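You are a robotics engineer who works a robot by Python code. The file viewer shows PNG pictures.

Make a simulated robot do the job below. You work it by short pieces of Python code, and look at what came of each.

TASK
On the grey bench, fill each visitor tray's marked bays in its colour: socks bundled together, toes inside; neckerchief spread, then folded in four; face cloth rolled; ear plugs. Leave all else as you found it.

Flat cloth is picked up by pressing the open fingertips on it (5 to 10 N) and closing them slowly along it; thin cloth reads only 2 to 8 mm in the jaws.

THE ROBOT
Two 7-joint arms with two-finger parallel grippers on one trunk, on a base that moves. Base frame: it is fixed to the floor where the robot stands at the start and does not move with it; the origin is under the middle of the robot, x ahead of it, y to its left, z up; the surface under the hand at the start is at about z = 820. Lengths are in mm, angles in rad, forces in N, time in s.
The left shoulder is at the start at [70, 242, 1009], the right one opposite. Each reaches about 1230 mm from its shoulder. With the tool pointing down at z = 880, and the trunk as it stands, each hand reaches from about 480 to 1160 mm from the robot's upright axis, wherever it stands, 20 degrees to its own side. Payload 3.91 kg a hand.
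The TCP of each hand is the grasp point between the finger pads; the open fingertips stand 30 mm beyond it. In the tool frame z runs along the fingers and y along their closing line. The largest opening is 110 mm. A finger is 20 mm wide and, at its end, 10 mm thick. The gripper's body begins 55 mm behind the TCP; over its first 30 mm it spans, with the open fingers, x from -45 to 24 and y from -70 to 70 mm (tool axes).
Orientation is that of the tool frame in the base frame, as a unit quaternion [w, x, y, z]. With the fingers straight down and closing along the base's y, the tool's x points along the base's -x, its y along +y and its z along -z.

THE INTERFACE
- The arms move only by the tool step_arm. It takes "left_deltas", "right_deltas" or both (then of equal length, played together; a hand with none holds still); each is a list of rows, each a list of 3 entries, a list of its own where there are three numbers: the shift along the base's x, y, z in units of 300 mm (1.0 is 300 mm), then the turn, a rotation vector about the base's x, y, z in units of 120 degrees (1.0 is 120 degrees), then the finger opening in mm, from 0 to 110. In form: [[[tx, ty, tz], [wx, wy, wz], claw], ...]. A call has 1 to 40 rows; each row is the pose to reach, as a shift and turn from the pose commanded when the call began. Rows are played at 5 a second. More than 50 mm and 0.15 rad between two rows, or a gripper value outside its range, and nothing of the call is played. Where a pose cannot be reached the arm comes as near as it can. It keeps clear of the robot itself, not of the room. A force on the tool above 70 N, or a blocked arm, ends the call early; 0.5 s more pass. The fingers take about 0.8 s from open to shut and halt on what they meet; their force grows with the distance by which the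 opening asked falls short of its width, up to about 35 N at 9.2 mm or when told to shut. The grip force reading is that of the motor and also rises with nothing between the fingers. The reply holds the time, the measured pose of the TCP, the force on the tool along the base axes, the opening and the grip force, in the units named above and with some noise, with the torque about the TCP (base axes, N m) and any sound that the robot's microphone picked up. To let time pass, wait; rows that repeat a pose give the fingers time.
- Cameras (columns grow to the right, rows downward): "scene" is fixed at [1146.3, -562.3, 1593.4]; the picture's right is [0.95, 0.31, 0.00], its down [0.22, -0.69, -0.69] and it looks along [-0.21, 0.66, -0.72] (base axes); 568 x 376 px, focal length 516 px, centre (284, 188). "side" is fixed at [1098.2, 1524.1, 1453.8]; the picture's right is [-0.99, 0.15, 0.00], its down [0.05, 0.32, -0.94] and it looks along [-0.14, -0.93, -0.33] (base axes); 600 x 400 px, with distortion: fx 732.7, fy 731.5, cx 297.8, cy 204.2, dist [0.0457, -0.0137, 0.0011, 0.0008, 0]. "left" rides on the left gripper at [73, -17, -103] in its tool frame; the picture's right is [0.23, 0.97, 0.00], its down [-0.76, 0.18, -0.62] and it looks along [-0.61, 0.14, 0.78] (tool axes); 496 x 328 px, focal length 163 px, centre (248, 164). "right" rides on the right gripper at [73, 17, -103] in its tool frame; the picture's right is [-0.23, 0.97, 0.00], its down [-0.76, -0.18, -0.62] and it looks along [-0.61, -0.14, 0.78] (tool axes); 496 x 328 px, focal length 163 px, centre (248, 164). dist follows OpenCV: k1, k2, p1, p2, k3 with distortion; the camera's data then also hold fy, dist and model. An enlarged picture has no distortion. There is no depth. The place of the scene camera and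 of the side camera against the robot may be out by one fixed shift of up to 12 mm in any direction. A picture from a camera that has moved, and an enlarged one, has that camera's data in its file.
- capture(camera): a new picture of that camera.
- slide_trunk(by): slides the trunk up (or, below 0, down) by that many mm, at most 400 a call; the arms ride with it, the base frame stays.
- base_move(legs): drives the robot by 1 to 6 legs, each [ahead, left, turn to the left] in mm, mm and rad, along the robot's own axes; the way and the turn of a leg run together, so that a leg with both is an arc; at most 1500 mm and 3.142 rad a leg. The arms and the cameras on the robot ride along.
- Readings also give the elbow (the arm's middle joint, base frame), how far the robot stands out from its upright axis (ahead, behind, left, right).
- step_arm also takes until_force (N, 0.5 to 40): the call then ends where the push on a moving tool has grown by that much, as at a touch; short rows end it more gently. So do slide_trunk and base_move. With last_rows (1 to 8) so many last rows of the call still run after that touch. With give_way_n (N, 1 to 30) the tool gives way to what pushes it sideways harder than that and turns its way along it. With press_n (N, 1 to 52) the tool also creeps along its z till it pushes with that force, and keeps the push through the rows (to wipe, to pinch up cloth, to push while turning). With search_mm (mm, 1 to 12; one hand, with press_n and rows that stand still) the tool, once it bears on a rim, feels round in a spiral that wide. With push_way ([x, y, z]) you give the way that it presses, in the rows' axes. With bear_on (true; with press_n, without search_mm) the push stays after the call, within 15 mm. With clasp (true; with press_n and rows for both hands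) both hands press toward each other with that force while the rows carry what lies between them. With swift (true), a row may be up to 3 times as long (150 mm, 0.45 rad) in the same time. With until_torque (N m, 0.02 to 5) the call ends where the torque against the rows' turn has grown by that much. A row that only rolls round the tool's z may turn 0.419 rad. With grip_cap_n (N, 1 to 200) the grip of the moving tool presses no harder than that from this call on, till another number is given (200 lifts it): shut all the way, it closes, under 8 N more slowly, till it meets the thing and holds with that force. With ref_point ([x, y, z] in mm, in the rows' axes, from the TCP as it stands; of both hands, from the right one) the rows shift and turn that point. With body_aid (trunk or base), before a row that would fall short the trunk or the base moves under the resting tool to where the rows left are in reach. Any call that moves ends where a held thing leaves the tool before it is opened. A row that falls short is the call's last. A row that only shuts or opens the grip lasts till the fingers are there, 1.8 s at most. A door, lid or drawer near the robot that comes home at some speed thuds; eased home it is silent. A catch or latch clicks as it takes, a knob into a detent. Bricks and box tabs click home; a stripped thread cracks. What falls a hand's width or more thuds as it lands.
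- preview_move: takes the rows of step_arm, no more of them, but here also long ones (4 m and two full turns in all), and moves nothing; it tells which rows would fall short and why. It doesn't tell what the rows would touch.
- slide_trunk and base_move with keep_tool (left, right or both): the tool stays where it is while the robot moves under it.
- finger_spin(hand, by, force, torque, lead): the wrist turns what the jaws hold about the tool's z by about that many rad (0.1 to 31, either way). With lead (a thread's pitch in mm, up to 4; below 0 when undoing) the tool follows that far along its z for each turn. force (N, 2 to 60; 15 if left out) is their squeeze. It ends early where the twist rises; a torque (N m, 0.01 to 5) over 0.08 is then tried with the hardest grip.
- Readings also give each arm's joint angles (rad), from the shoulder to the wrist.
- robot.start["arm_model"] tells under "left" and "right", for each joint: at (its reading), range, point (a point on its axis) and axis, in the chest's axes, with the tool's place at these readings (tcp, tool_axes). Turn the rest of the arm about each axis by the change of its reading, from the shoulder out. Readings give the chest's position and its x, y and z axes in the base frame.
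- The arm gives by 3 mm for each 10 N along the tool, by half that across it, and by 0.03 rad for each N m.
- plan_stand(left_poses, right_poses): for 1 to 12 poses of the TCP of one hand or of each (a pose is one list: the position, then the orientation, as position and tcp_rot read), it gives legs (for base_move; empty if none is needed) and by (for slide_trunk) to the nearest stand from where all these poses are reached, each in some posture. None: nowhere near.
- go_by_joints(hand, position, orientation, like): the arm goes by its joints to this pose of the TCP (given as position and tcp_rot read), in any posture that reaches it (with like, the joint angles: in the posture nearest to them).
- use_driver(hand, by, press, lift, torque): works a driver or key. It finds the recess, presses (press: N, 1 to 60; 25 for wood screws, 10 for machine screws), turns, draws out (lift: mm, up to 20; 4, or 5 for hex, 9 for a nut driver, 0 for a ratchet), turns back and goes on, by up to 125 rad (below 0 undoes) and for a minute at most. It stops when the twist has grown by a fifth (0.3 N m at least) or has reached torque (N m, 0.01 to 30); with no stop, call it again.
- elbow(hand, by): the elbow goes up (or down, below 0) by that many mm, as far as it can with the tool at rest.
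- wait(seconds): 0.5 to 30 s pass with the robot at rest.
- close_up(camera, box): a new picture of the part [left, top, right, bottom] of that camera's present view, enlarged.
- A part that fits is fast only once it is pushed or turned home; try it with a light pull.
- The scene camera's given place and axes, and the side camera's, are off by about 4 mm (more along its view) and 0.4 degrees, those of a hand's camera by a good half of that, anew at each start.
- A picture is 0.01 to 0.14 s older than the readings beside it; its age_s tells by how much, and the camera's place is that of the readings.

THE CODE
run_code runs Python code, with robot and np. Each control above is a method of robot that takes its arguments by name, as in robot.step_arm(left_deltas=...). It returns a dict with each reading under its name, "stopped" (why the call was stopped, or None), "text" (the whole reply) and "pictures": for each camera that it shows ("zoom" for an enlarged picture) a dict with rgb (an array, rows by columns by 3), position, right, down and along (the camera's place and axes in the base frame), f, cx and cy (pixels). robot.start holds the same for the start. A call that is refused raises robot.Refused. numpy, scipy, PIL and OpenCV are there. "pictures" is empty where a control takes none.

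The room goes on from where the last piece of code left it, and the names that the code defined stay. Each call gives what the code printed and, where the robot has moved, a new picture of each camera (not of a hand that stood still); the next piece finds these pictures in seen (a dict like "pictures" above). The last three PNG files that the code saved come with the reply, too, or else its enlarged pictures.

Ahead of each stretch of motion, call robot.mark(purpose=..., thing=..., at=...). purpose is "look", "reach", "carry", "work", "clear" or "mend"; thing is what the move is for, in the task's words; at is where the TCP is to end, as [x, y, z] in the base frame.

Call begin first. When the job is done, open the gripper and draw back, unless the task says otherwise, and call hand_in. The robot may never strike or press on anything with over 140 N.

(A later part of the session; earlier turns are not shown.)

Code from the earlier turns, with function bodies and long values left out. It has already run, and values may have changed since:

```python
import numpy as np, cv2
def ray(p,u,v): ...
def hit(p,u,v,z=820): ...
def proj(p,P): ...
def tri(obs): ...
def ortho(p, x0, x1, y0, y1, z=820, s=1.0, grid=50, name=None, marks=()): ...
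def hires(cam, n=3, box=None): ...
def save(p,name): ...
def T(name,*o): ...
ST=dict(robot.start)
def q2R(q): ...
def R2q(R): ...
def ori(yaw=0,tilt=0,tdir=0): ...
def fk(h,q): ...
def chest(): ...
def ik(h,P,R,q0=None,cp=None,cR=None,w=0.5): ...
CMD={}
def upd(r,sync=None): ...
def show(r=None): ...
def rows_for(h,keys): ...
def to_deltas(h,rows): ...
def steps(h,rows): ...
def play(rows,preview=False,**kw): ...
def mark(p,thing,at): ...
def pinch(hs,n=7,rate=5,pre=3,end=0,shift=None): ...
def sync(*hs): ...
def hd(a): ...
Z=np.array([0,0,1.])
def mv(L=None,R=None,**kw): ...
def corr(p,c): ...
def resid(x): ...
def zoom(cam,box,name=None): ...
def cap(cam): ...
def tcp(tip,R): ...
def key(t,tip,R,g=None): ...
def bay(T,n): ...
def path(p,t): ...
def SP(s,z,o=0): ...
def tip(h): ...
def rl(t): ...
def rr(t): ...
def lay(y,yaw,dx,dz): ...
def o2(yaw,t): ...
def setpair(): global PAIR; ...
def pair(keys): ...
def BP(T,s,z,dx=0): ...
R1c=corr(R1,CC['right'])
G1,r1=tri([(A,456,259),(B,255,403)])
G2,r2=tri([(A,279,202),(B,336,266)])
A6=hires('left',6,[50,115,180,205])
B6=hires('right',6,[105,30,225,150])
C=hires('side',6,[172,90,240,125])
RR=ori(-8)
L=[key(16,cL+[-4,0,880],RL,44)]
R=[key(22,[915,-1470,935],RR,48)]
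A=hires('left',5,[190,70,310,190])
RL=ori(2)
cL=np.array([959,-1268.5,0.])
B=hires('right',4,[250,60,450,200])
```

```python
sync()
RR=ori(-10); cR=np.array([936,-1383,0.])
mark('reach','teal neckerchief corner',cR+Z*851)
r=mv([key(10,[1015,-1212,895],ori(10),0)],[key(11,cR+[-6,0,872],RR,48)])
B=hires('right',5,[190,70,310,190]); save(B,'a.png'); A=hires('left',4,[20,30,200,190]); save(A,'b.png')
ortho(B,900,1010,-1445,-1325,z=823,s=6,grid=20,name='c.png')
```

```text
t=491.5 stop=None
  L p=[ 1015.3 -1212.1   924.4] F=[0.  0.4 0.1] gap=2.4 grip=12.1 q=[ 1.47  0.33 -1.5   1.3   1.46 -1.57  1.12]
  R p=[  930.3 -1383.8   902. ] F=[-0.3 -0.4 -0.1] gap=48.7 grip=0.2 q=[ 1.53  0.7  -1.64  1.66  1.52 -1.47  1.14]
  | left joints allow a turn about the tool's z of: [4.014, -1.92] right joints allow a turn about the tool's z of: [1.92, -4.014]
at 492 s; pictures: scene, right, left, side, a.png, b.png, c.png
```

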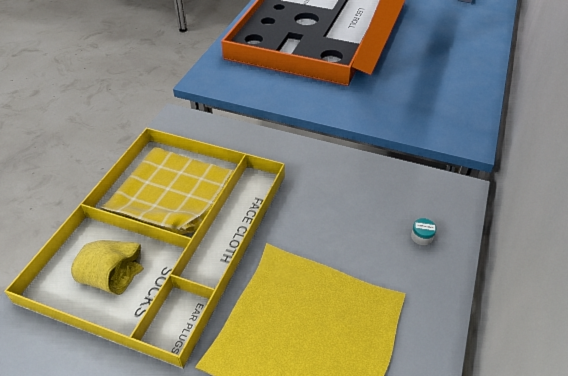

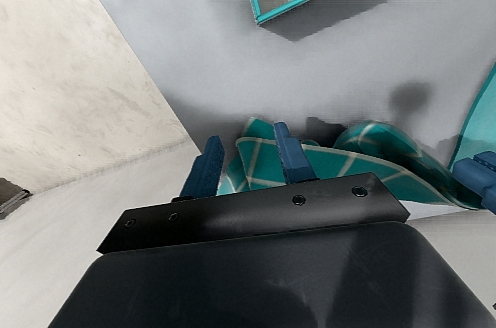

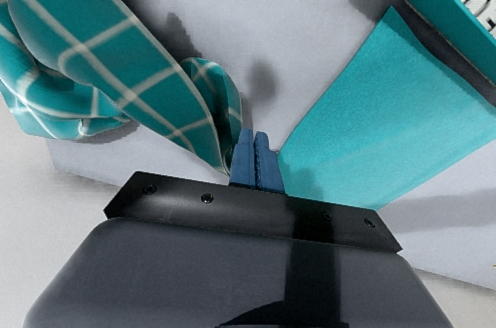

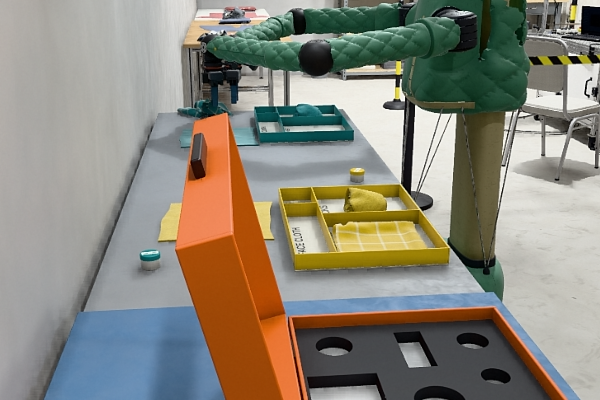

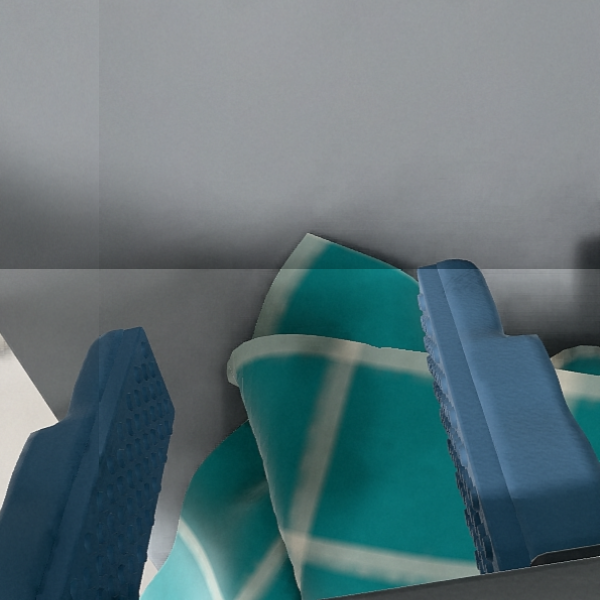

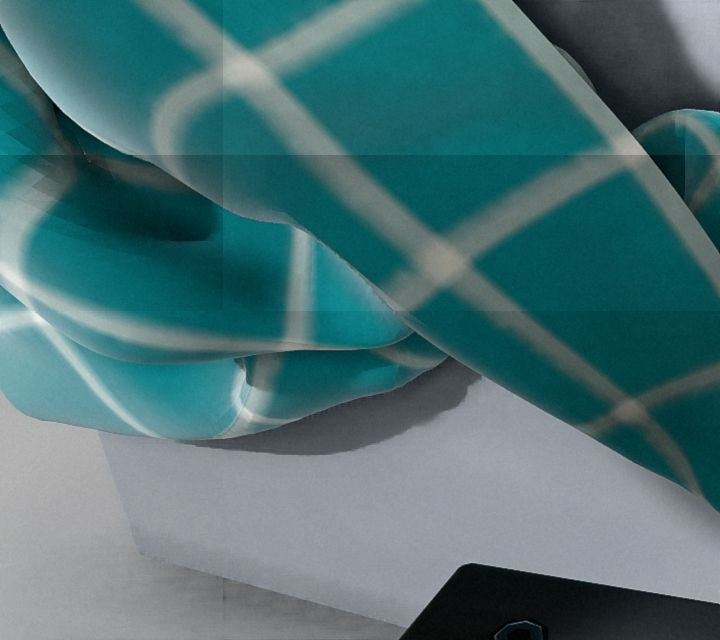

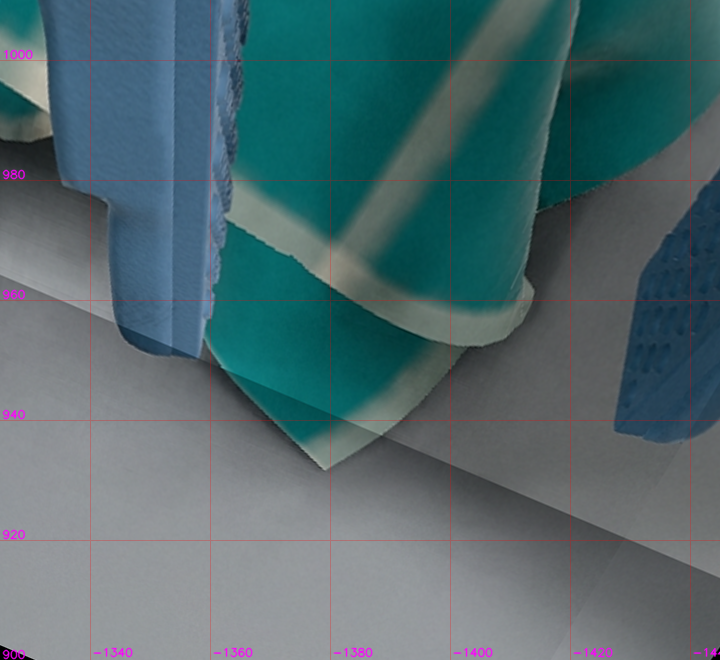

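```python
mark('work','teal neckerchief',[1070,-1235,1070])
r=mv([key(12,[1070,-1235,1040],ori(15),0)])
B=hires('right',4,[170,60,350,190]); save(B,'a.png')
ortho(B,900,1030,-1445,-1305,z=823,s=5,grid=20,name='b.png')
C=hires('side',6,[165,60,250,130]); save(C,'c.png')
```

```text
t=494.4 stop=None
  L p=[ 1070.4 -1234.9  1069.6] F=[0.  0.3 0. ] gap=2.4 grip=12.4 q=[ 1.61  0.21 -1.44  1.06  1.52 -1.7   1.1 ]
  R p=[  930.3 -1383.8   902. ] F=[-0.3 -0.4 -0.1] gap=48.7 grip=0.0 q=[ 1.53  0.7  -1.64  1.66  1.52 -1.47  1.15]
  | left joints allow a turn about the tool's z of: [4.014, -1.92]
at 494 s; pictures: scene, left, side, a.png, b.png, c.png
```

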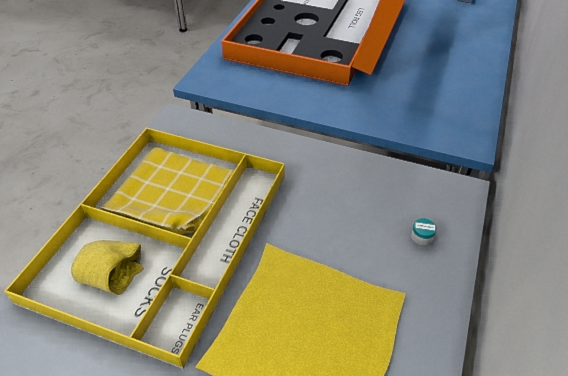

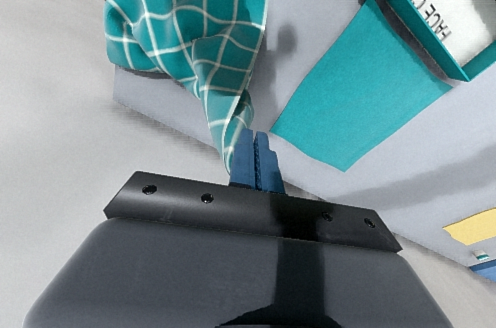

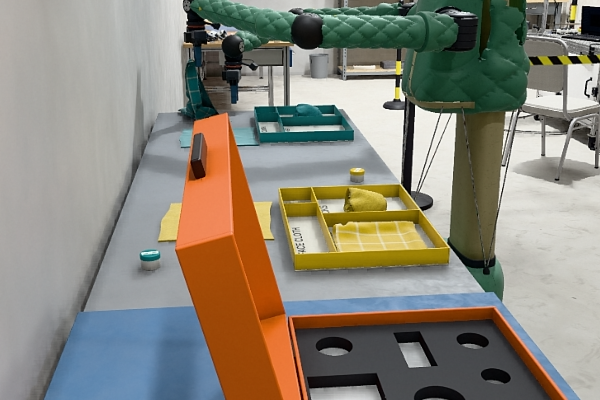

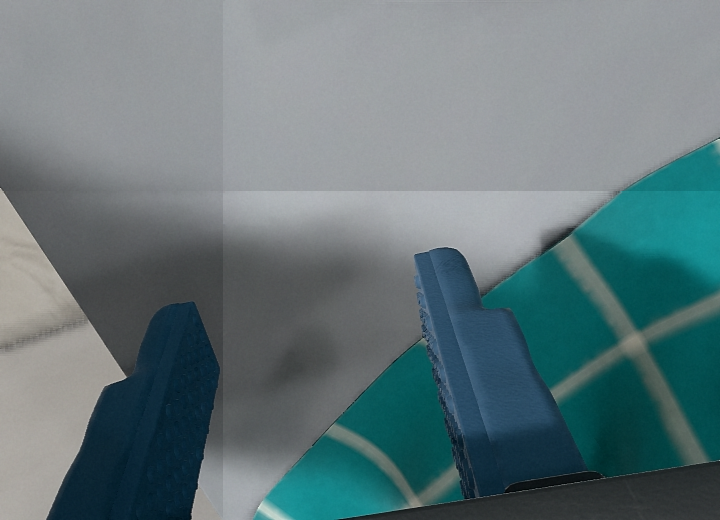

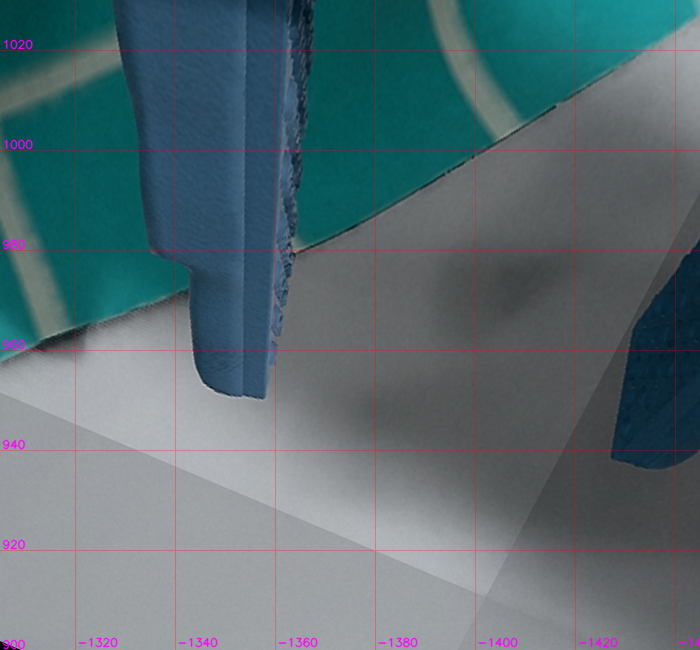

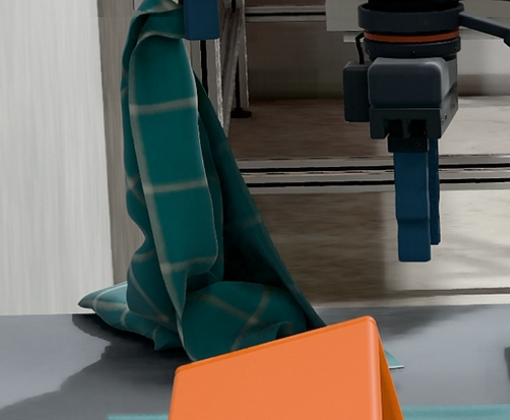

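```python
B=hires('right',2,[150,0,496,220]); save(B,'a.png'); A=hires('left',3,[90,0,330,190]); save(A,'b.png')
ortho(B,860,1100,-1460,-1160,z=822,s=3,grid=20,name='c.png')
```

```text
at 494 s; pictures: a.png, b.png, c.png
```

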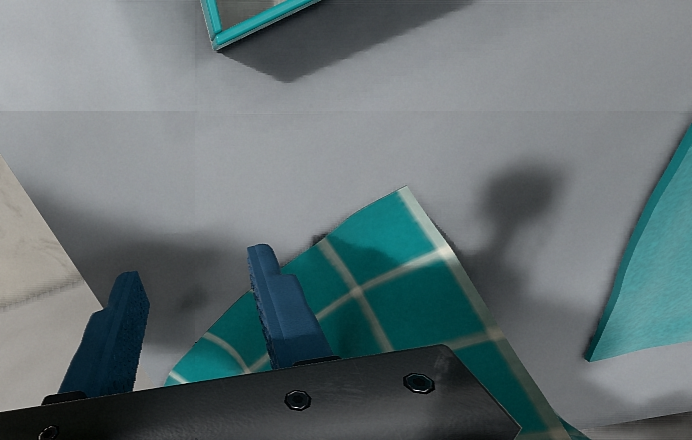

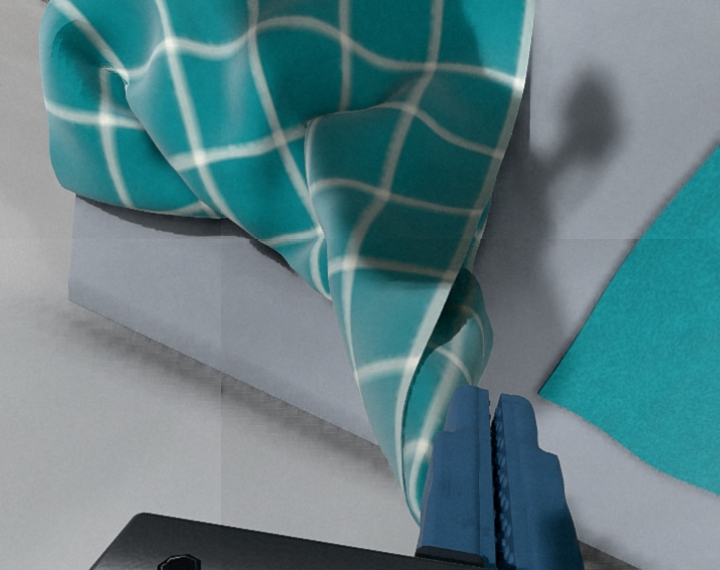

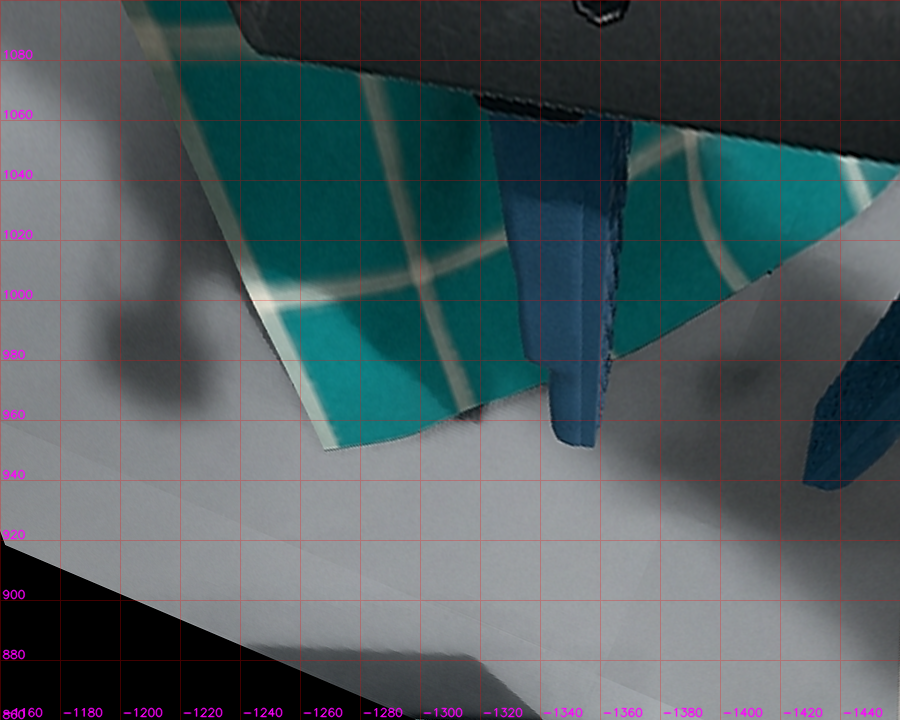

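```python
sync()
RR=ori(-23); cR=np.array([950,-1268,0.])+hd(-23)*14
mark('reach','teal neckerchief corner',cR+Z*851)
R=[key(7,cR+[-22,-10,858],RR,54),key(10,cR+[-4,0,836],RR,54),key(14,cR+Z*822,RR,54)]
mv(R=R,preview=True)
r=mv(R=R)
a=zoom('right',[180,70,320,170],'a.png')
```

```text
right rows 14 max step 20.3 0.048
every row is in reach
t=497.5 stop=None
  L p=[ 1070.4 -1234.8  1069.4] F=[0.1 0.5 0.1] gap=2.4 grip=12.1 q=[ 1.61  0.21 -1.44  1.06  1.52 -1.7   1.1 ]
  R p=[  962.4 -1273.4   852.3] F=[-0.1 -0.6  0. ] gap=54.7 grip=0.1 q=[ 1.47  0.49 -1.66  1.49  1.48 -1.43  1.42]
  | right joints allow a turn about the tool's z of: [1.571, -4.363]
at 497 s; pictures: scene, right, side, a.png
```

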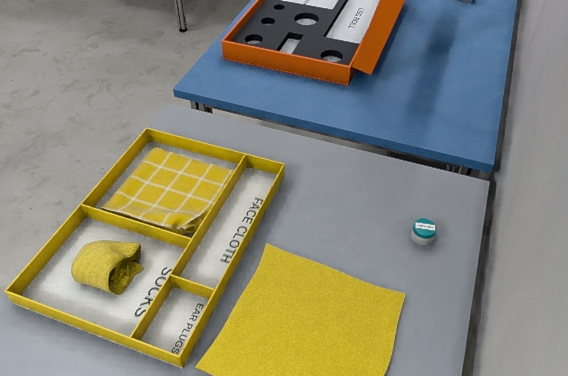

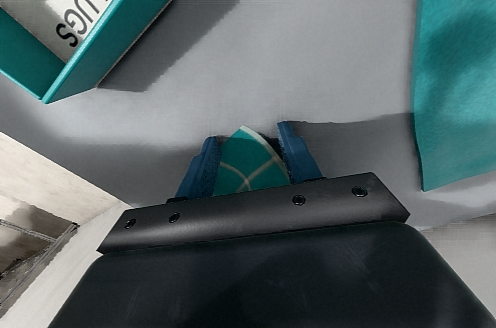

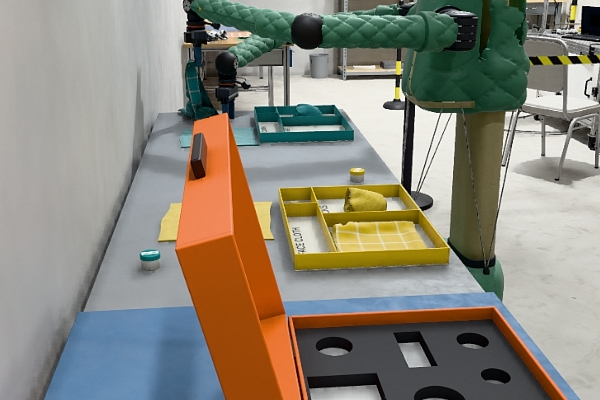

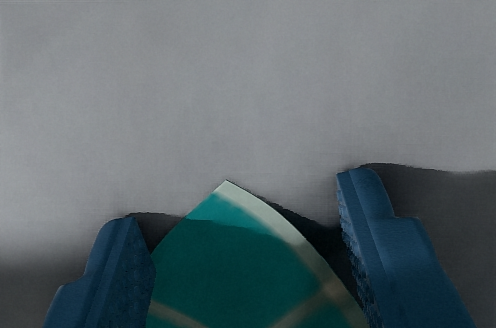

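```python
r=pinch(['right'],n=5,rate=6,pre=2,shift={'right':hd(-23)*3})
a=zoom('right',[190,80,310,165],'a.png')
```

```text
t=509.7 stop=None
  L p=[ 1070.5 -1235.2  1069.8] F=[0.5 0.7 0. ] gap=2.4 grip=12.7 q=[ 1.61  0.21 -1.44  1.06  1.52 -1.7   1.1 ]
  R p=[  966.  -1273.9   850.8] F=[-1.1 -0.8  5.3] gap=1.9 grip=34.8 q=[ 1.46  0.48 -1.64  1.48  1.47 -1.44  1.41]
  | right joints allow a turn about the tool's z of: [1.571, -4.363]
at 510 s; pictures: scene, right, side, a.png
```

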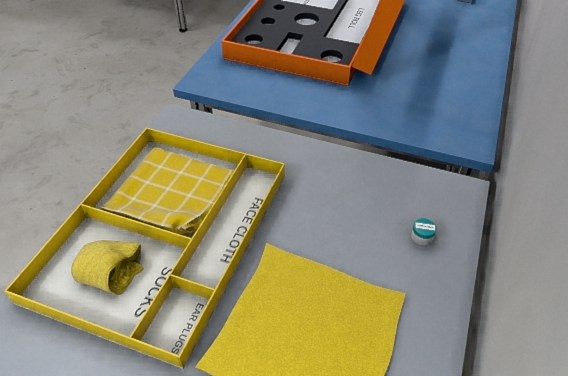

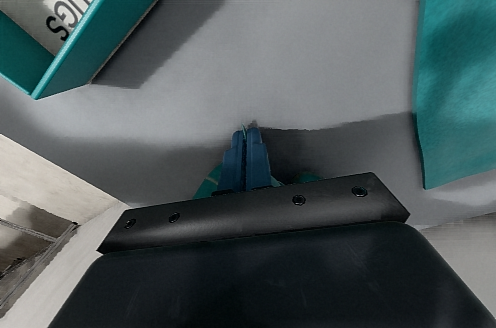

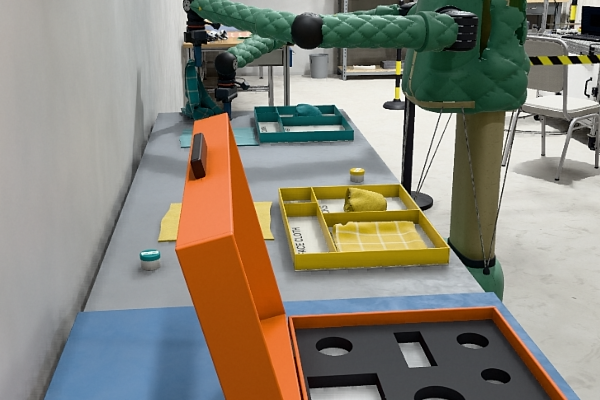

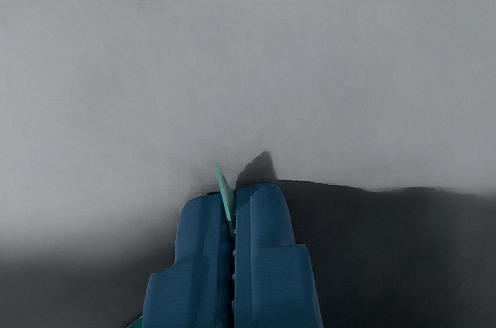

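```python
mark('carry','teal neckerchief',[1020,-1410,1290])
L=[key(6,[1075,-1190,1110],ori(5),0),key(14,[1050,-1130,1215],ori(-20),0),key(24,[1020,-1065,1265],ori(-40,8,0),0)]
R=[key(6,[955,-1320,905],ori(-12),0),key(14,[985,-1385,1110],ori(15),0),key(24,[1020,-1410,1265],ori(40,8,0),0)]
mv(L,R,preview=True)
r=mv(L,R)
a=zoom('side',[140,0,280,150],'a.png'); a=zoom('left',[100,0,400,200],'b.png'); a=zoom('right',[100,0,400,200],'c.png')
```

```text
left rows 24 max step 18.3 0.061
right rows 24 max step 30.7 0.065
every row is in reach
t=515.2 stop=None
  L p=[ 1015.6 -1066.7  1295.5] F=[-0.2 -9.5  0.4] gap=2.9 grip=14.6 q=[ 1.85  0.5  -1.41  1.3   1.62 -1.81  0.11]
  R p=[ 1015.8 -1407.   1293. ] F=[ 0.   9.4 -1. ] gap=1.9 grip=35.1 q=[ 1.87  0.58 -1.44  1.32  1.64 -1.8   0.07]
  | left joints allow a turn about the tool's z of: [2.967, -2.967] right joints allow a turn about the tool's z of: [2.967, -2.967]
at 516 s; pictures: scene, right, left, side, a.png, b.png, c.png
```

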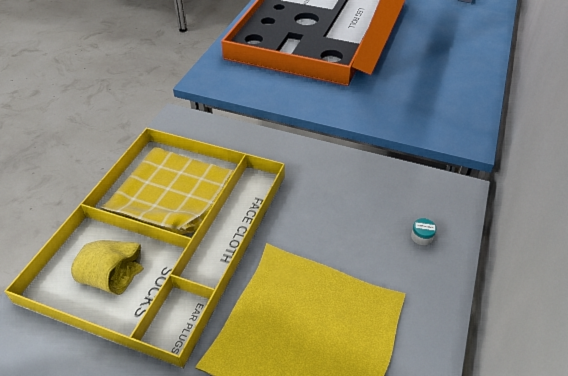

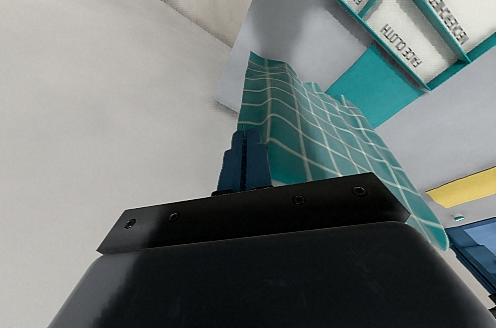

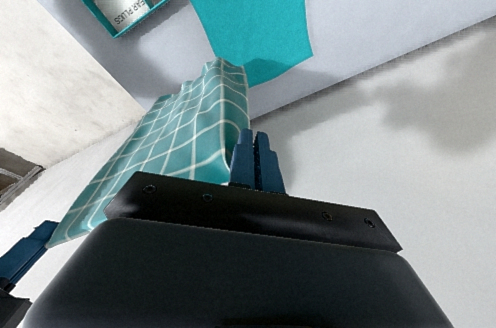

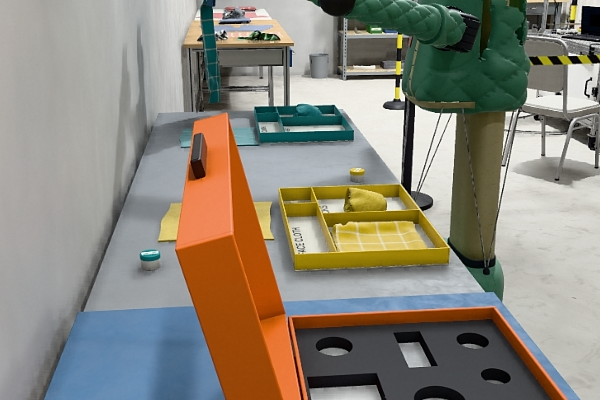

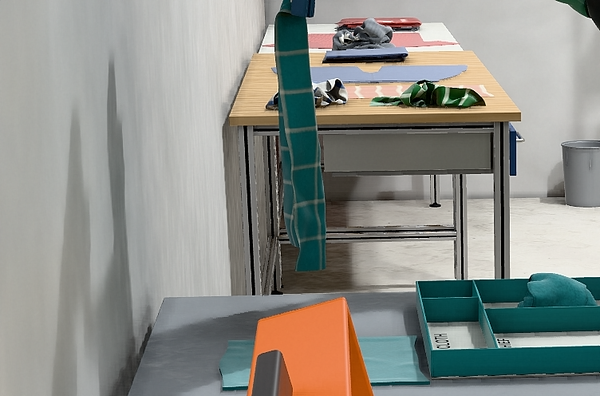

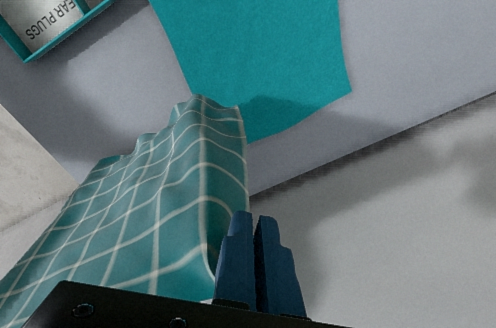

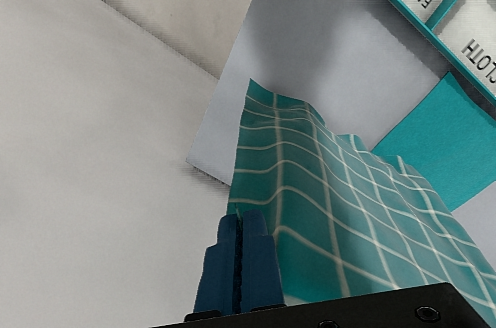

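```python
mark('mend','teal neckerchief',[1020,-1398,1290])
r=mv([key(4,[1020,-1078,1265],CMD['left'][1],0)],[key(4,[1020,-1398,1265],CMD['right'][1],0)])
A=hires('left',2,[0,30,300,260]); B=hires('right',2,[200,30,496,280]); C=hires('side',4,[180,0,250,115])
save(A,'a.png'); save(B,'b.png'); save(C,'c.png')
```

```text
t=519.0 stop=None
  L p=[ 1015.3 -1077.6  1293.2] F=[ 0.   0.7 -0.1] gap=2.4 grip=12.3 q=[ 1.86  0.48 -1.42  1.3   1.63 -1.8   0.12]
  R p=[ 1015.7 -1398.1  1292.9] F=[-0.1 -0.4 -0.2] gap=1.9 grip=35.8 q=[ 1.88  0.56 -1.46  1.32  1.65 -1.8   0.08]
  | left joints allow a turn about the tool's z of: [2.967, -2.793] right joints allow a turn about the tool's z of: [2.967, -2.967]
at 520 s; pictures: scene, right, left, side, a.png, b.png, c.png
```

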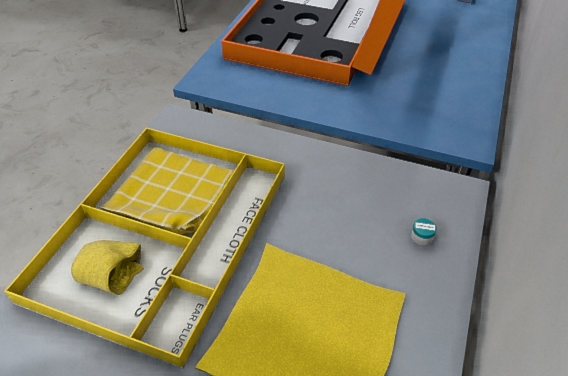

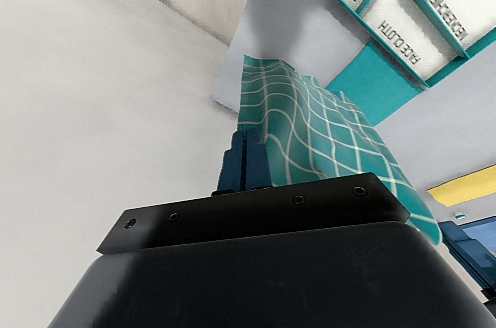

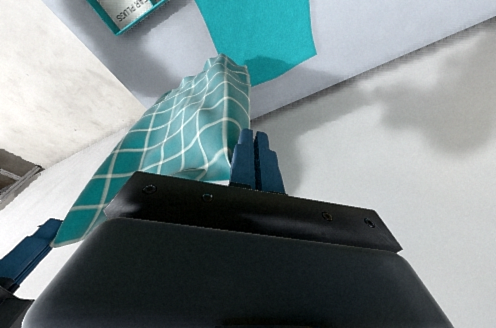

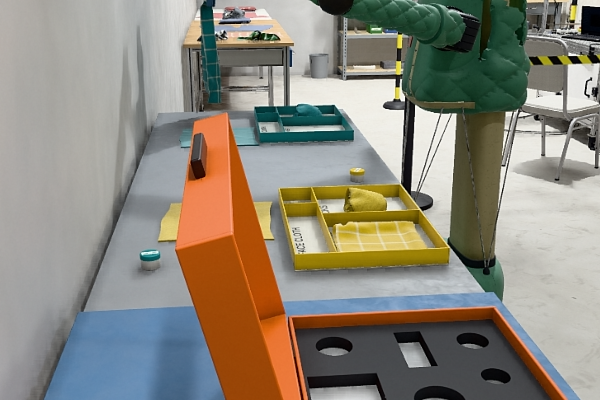

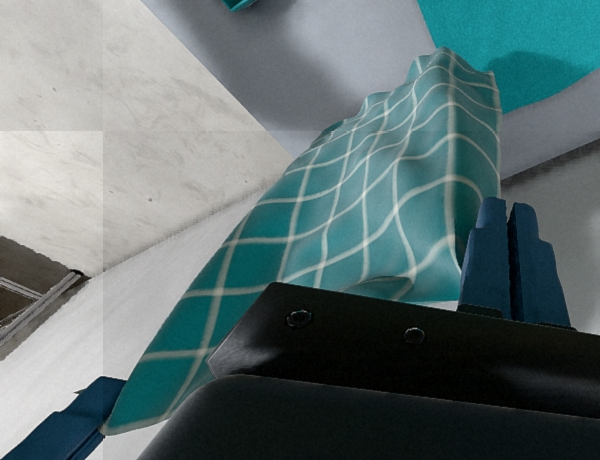

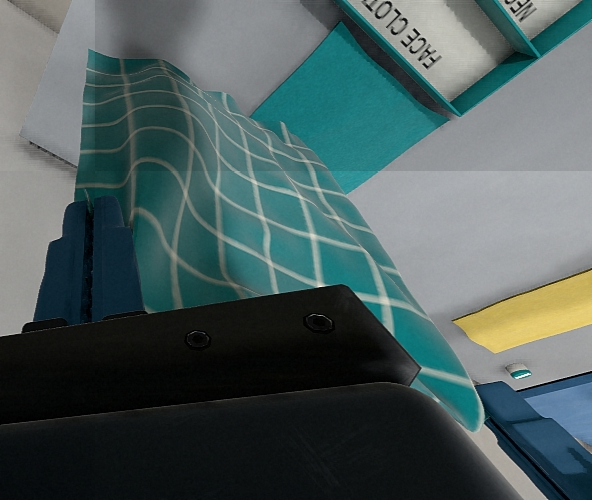

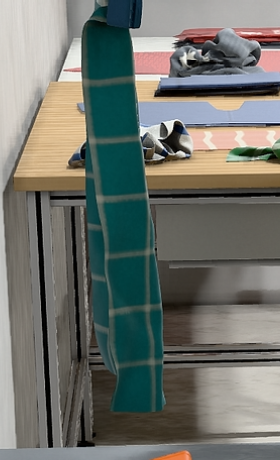

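```python
d=ray(C,140,412); o=C['position']; print('bottom',(o+d*(-1085-o[1])/d[1]).round())
mark('carry','teal neckerchief',[790,-755,852])
r=upd(robot.base_move(legs=[[38,622,0]]),['left','right']); show(r); print(ST['robot x, y, heading'])
yc=-592; w=164
RL=ori(-42,12,0); RR=ori(42,12,0)
L=[key(10,[1175,yc+w,1228],RL,0)]; R=[key(10,[1175,yc-w,1228],RR,0)]
mv(L,R,preview=True)
r=mv(L,R)
a=zoom('side',[130,10,280,200],'a.png')
```

```text
bottom [ 1018. -1085.   931.]
t=523.6 stop=None
  L p=[1048.6 -454.3 1293.8] F=[0.2 0.8 0.2] gap=2.4 grip=11.9 q=[ 1.86  0.48 -1.42  1.29  1.63 -1.8   0.12]
  R p=[1049.1 -774.6 1292.4] F=[-0.1 -0.3 -0.2] gap=1.9 grip=35.0 q=[ 1.88  0.56 -1.46  1.32  1.65 -1.8   0.08]
[129.6, -588.2, 0.013]
left rows 10 max step 19.0 0.012
right rows 10 max step 18.7 0.012
every row is in reach
t=527.0 stop=None
  L p=[1167.9 -426.7 1258.2] F=[ 0.2 -1.   0.1] gap=2.4 grip=12.7 q=[ 1.82  0.36 -1.45  0.94  1.52 -1.69 -0.16]
  R p=[1169.  -755.  1257.1] F=[-0.2  0.9 -0.4] gap=1.9 grip=34.9 q=[ 1.83  0.39 -1.48  0.96  1.54 -1.67 -0.14]
  | left joints allow a turn about the tool's z of: [2.793, -3.142] right joints allow a turn about the tool's z of: [3.142, -2.793]
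at 527 s; pictures: scene, right, left, side, a.png
```

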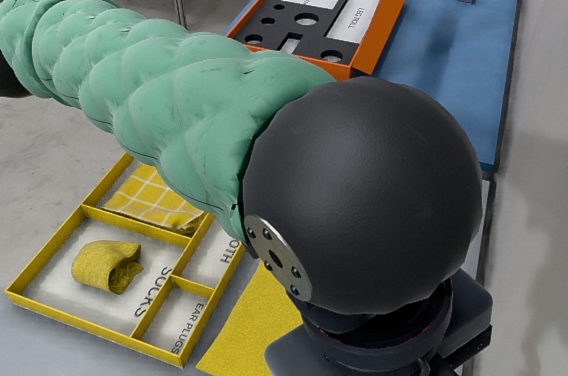

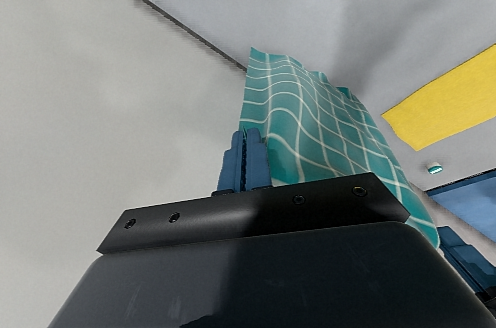

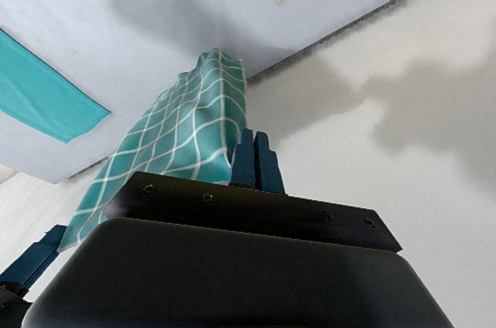

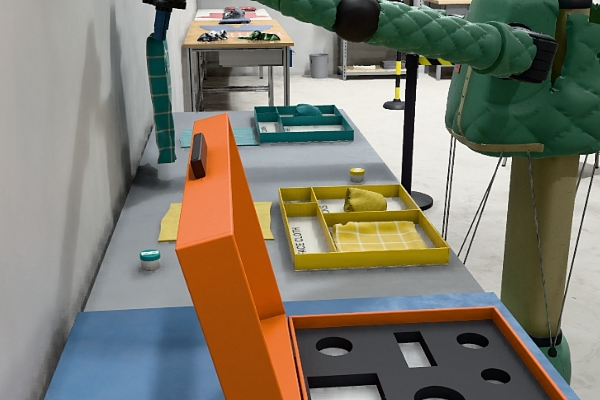

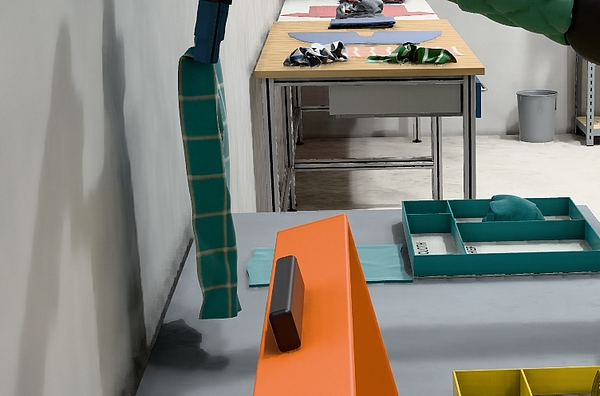

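```python
mark('work','teal neckerchief',[778,-756,852])
pts=[(5,1168,1166),(8,1138,1142),(12,1065,1082),(17,950,980),(22,850,886),(26,800,841),(29,785,825)]
def lay(side):
    return [key(t,[x,yc+side*164,z],ori(-side*44,12-4*t/29,0),0) for t,x,z in pts]
r=mv(lay(1),lay(-1))
a=zoom('side',[140,120,330,220],'a.png'); a=zoom('left',[50,0,450,220],'b.png'); a=zoom('right',[50,0,450,220],'c.png')
```

```text
t=534.6 stop=None
  L p=[ 779.9 -426.1  855. ] F=[ 0.3 -1.2  0.2] gap=2.4 grip=12.3 q=[ 1.4   0.86 -1.64  2.14  1.22 -1.42  0.54]
  R p=[ 779.8 -755.3  854.8] F=[-0.3  1.1 -0.3] gap=1.9 grip=34.4 q=[ 1.44  0.87 -1.69  2.14  1.23 -1.4   0.56]
  | left joints allow a turn about the tool's z of: [3.491, -2.618] right joints allow a turn about the tool's z of: [2.793, -3.665]
at 535 s; pictures: scene, right, left, side, a.png, b.png, c.png
```

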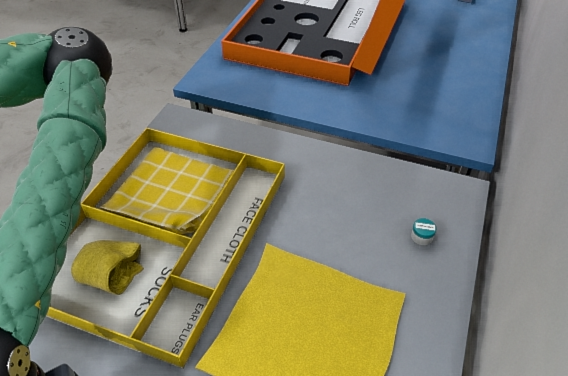

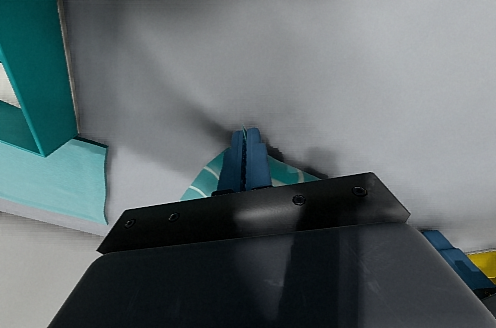

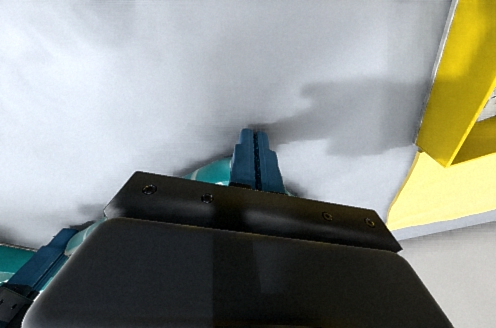

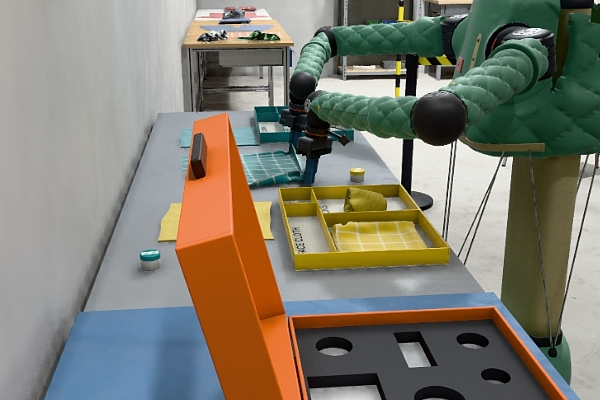

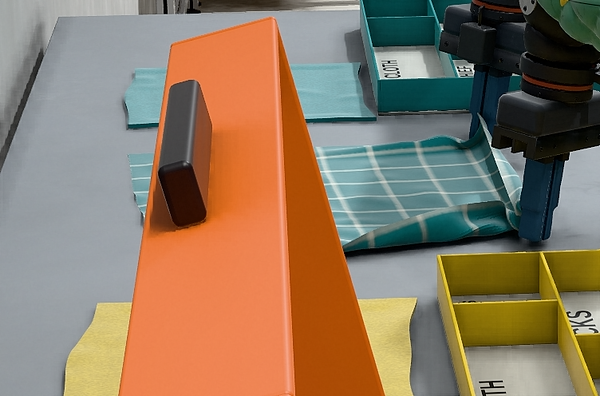

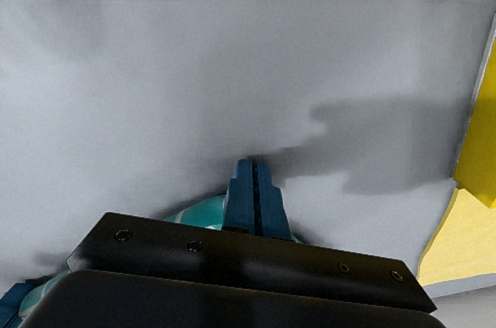

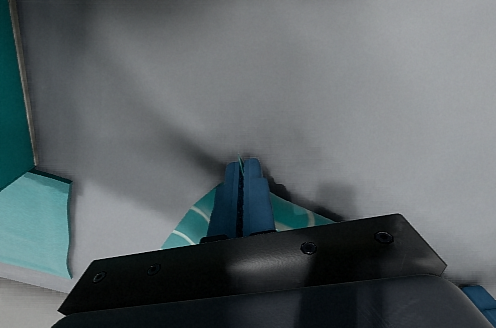

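```python
tl=tip('left'); tr=tip('right'); RL=CMD['left'][1]; RR=CMD['right'][1]
mark('clear','teal neckerchief',[800,-770,950])
L=[key(1,tl+Z*1,RL,20),key(3,tl+hd(135)*4+Z*3,RL,44),key(7,tl+hd(135)*16+Z*35,RL,44),key(16,[830,-420,935],ori(-20,12,0),50)]
R=[key(1,tr+Z*1,RR,20),key(3,tr+hd(225)*4+Z*3,RR,44),key(7,tr+hd(225)*16+Z*35,RR,44),key(16,[830,-765,935],ori(80,8,40),50)]
r=mv(L,R)
A=hires('left',2,[0,0,496,220]); B=hires('right',2,[0,0,496,220]); C=hires('side',4,[150,135,330,215])
ia=ortho(A,720,1220,-840,-340,z=822,s=1.4); ib=ortho(B,720,1220,-840,-340,z=822,s=1.4)
save(np.hstack([ia,ib]),'a.png'); save(A,'b.png'); save(C,'c.png')
```

```text
t=538.2 stop=None
  L p=[ 823.4 -418.4  965.4] F=[0.4 0.6 0. ] gap=50.4 grip=0.0 q=[ 1.52  0.86 -1.54  2.1   1.33 -1.5   0.89]
  R p=[ 825.9 -766.9  965.5] F=[-0.3 -0.5 -0.3] gap=49.9 grip=0.0 q=[ 1.57  0.9  -1.6   2.06  1.48 -1.42 -0.21]
  | left joints allow a turn about the tool's z of: [3.84, -2.094] right joints allow a turn about the tool's z of: [3.142, -2.793]
at 538 s; pictures: scene, right, left, side, a.png, b.png, c.png
```

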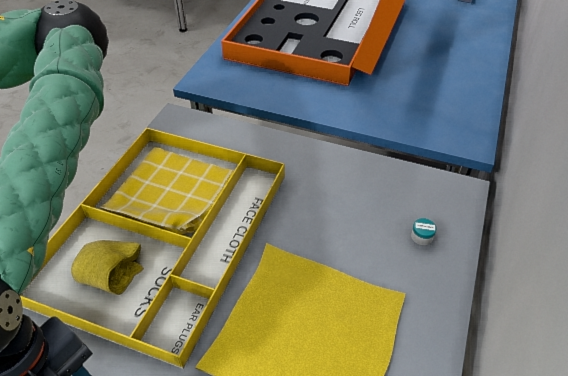

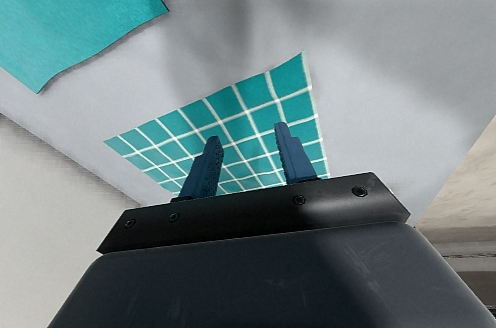

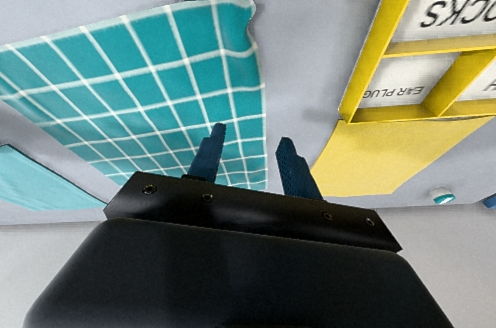

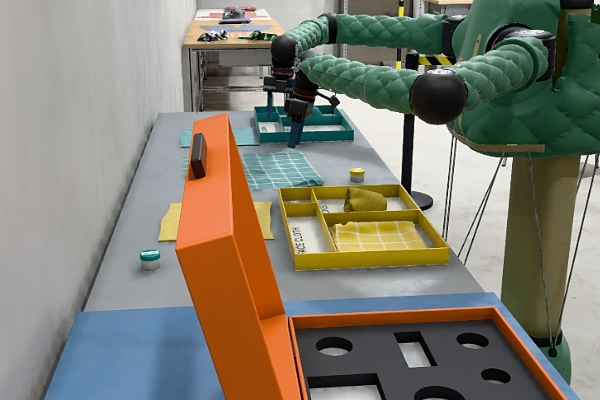

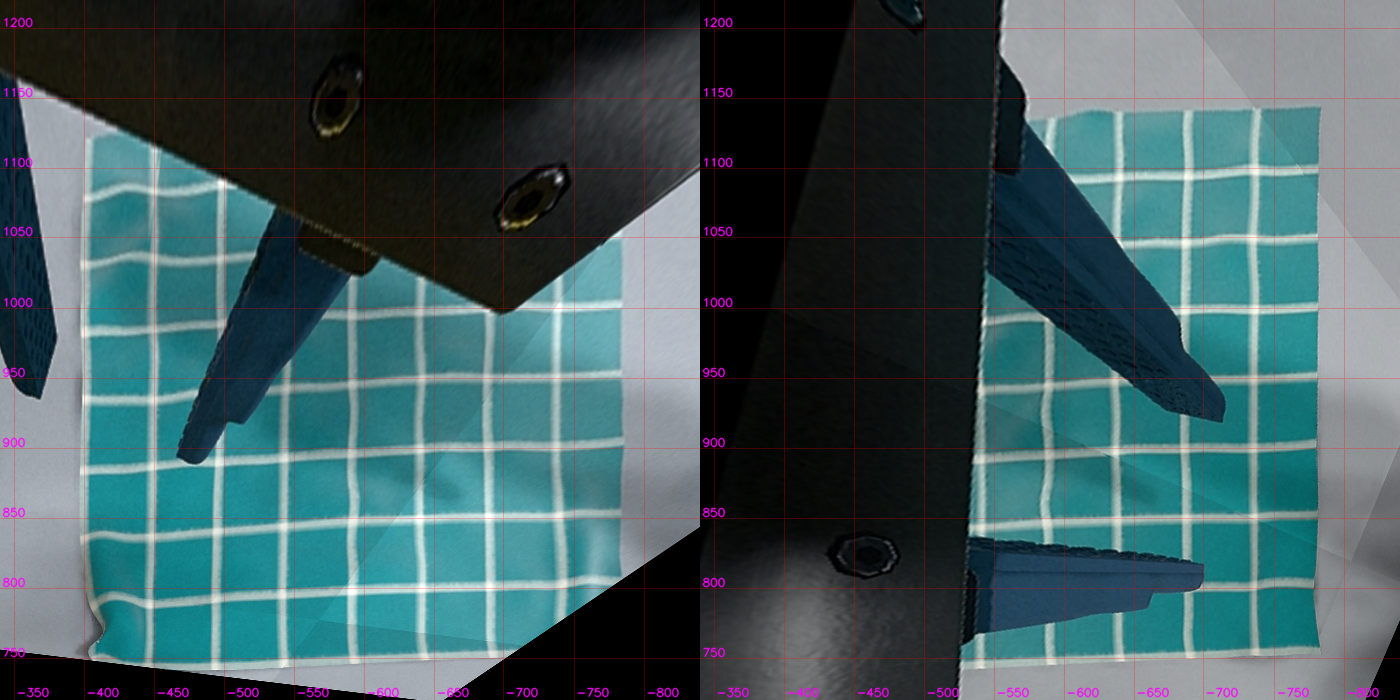

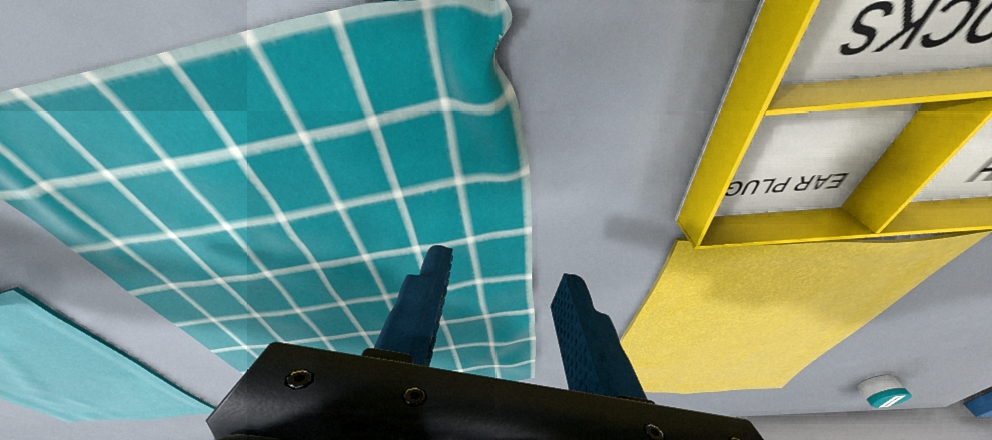

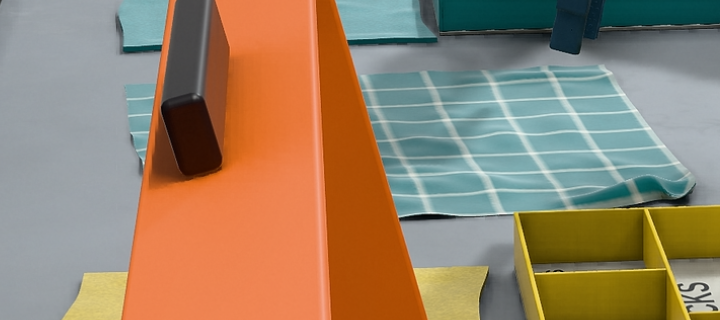

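```python
sync()
RL=ori(47); RR=ori(137)
kL=np.array([1122,-401,0.]); kR=np.array([1143,-783,0.])
cL=kL+hd(227.6)*14; cR=kR+hd(137.6)*14
mark('reach','teal neckerchief corners',cR+Z*851)
r=mv([key(13,cL+Z*862,RL,54)],[key(13,cR+Z*862,RR,54)])
A=hires('left',3,[150,30,350,190]); B=hires('right',3,[150,30,350,190])
ia=ortho(A,1040,1180,-480,-360,z=822,s=5,grid=20,marks=[kL]); ib=ortho(B,1040,1180,-820,-700,z=822,s=5,grid=20,marks=[kR])
save(np.hstack([ia,ib]),'a.png')
```

```text
t=541.3 stop=None
  L p=[1112.6 -410.7  891. ] F=[0.2 0.3 0.2] gap=53.3 grip=0.0 q=[ 1.44  0.48 -1.49  1.17  1.44 -1.53  1.49]
  R p=[1132.8 -773.8  890.8] F=[ 0.  -0.7 -0.2] gap=52.8 grip=0.0 q=[ 1.52  0.47 -1.65  1.1   1.57 -1.46 -1.75]
  | left joints allow a turn about the tool's z of: [4.363, -1.571] right joints allow a turn about the tool's z of: [4.712, -1.222]
at 541 s; pictures: scene, right, left, side, a.png
```

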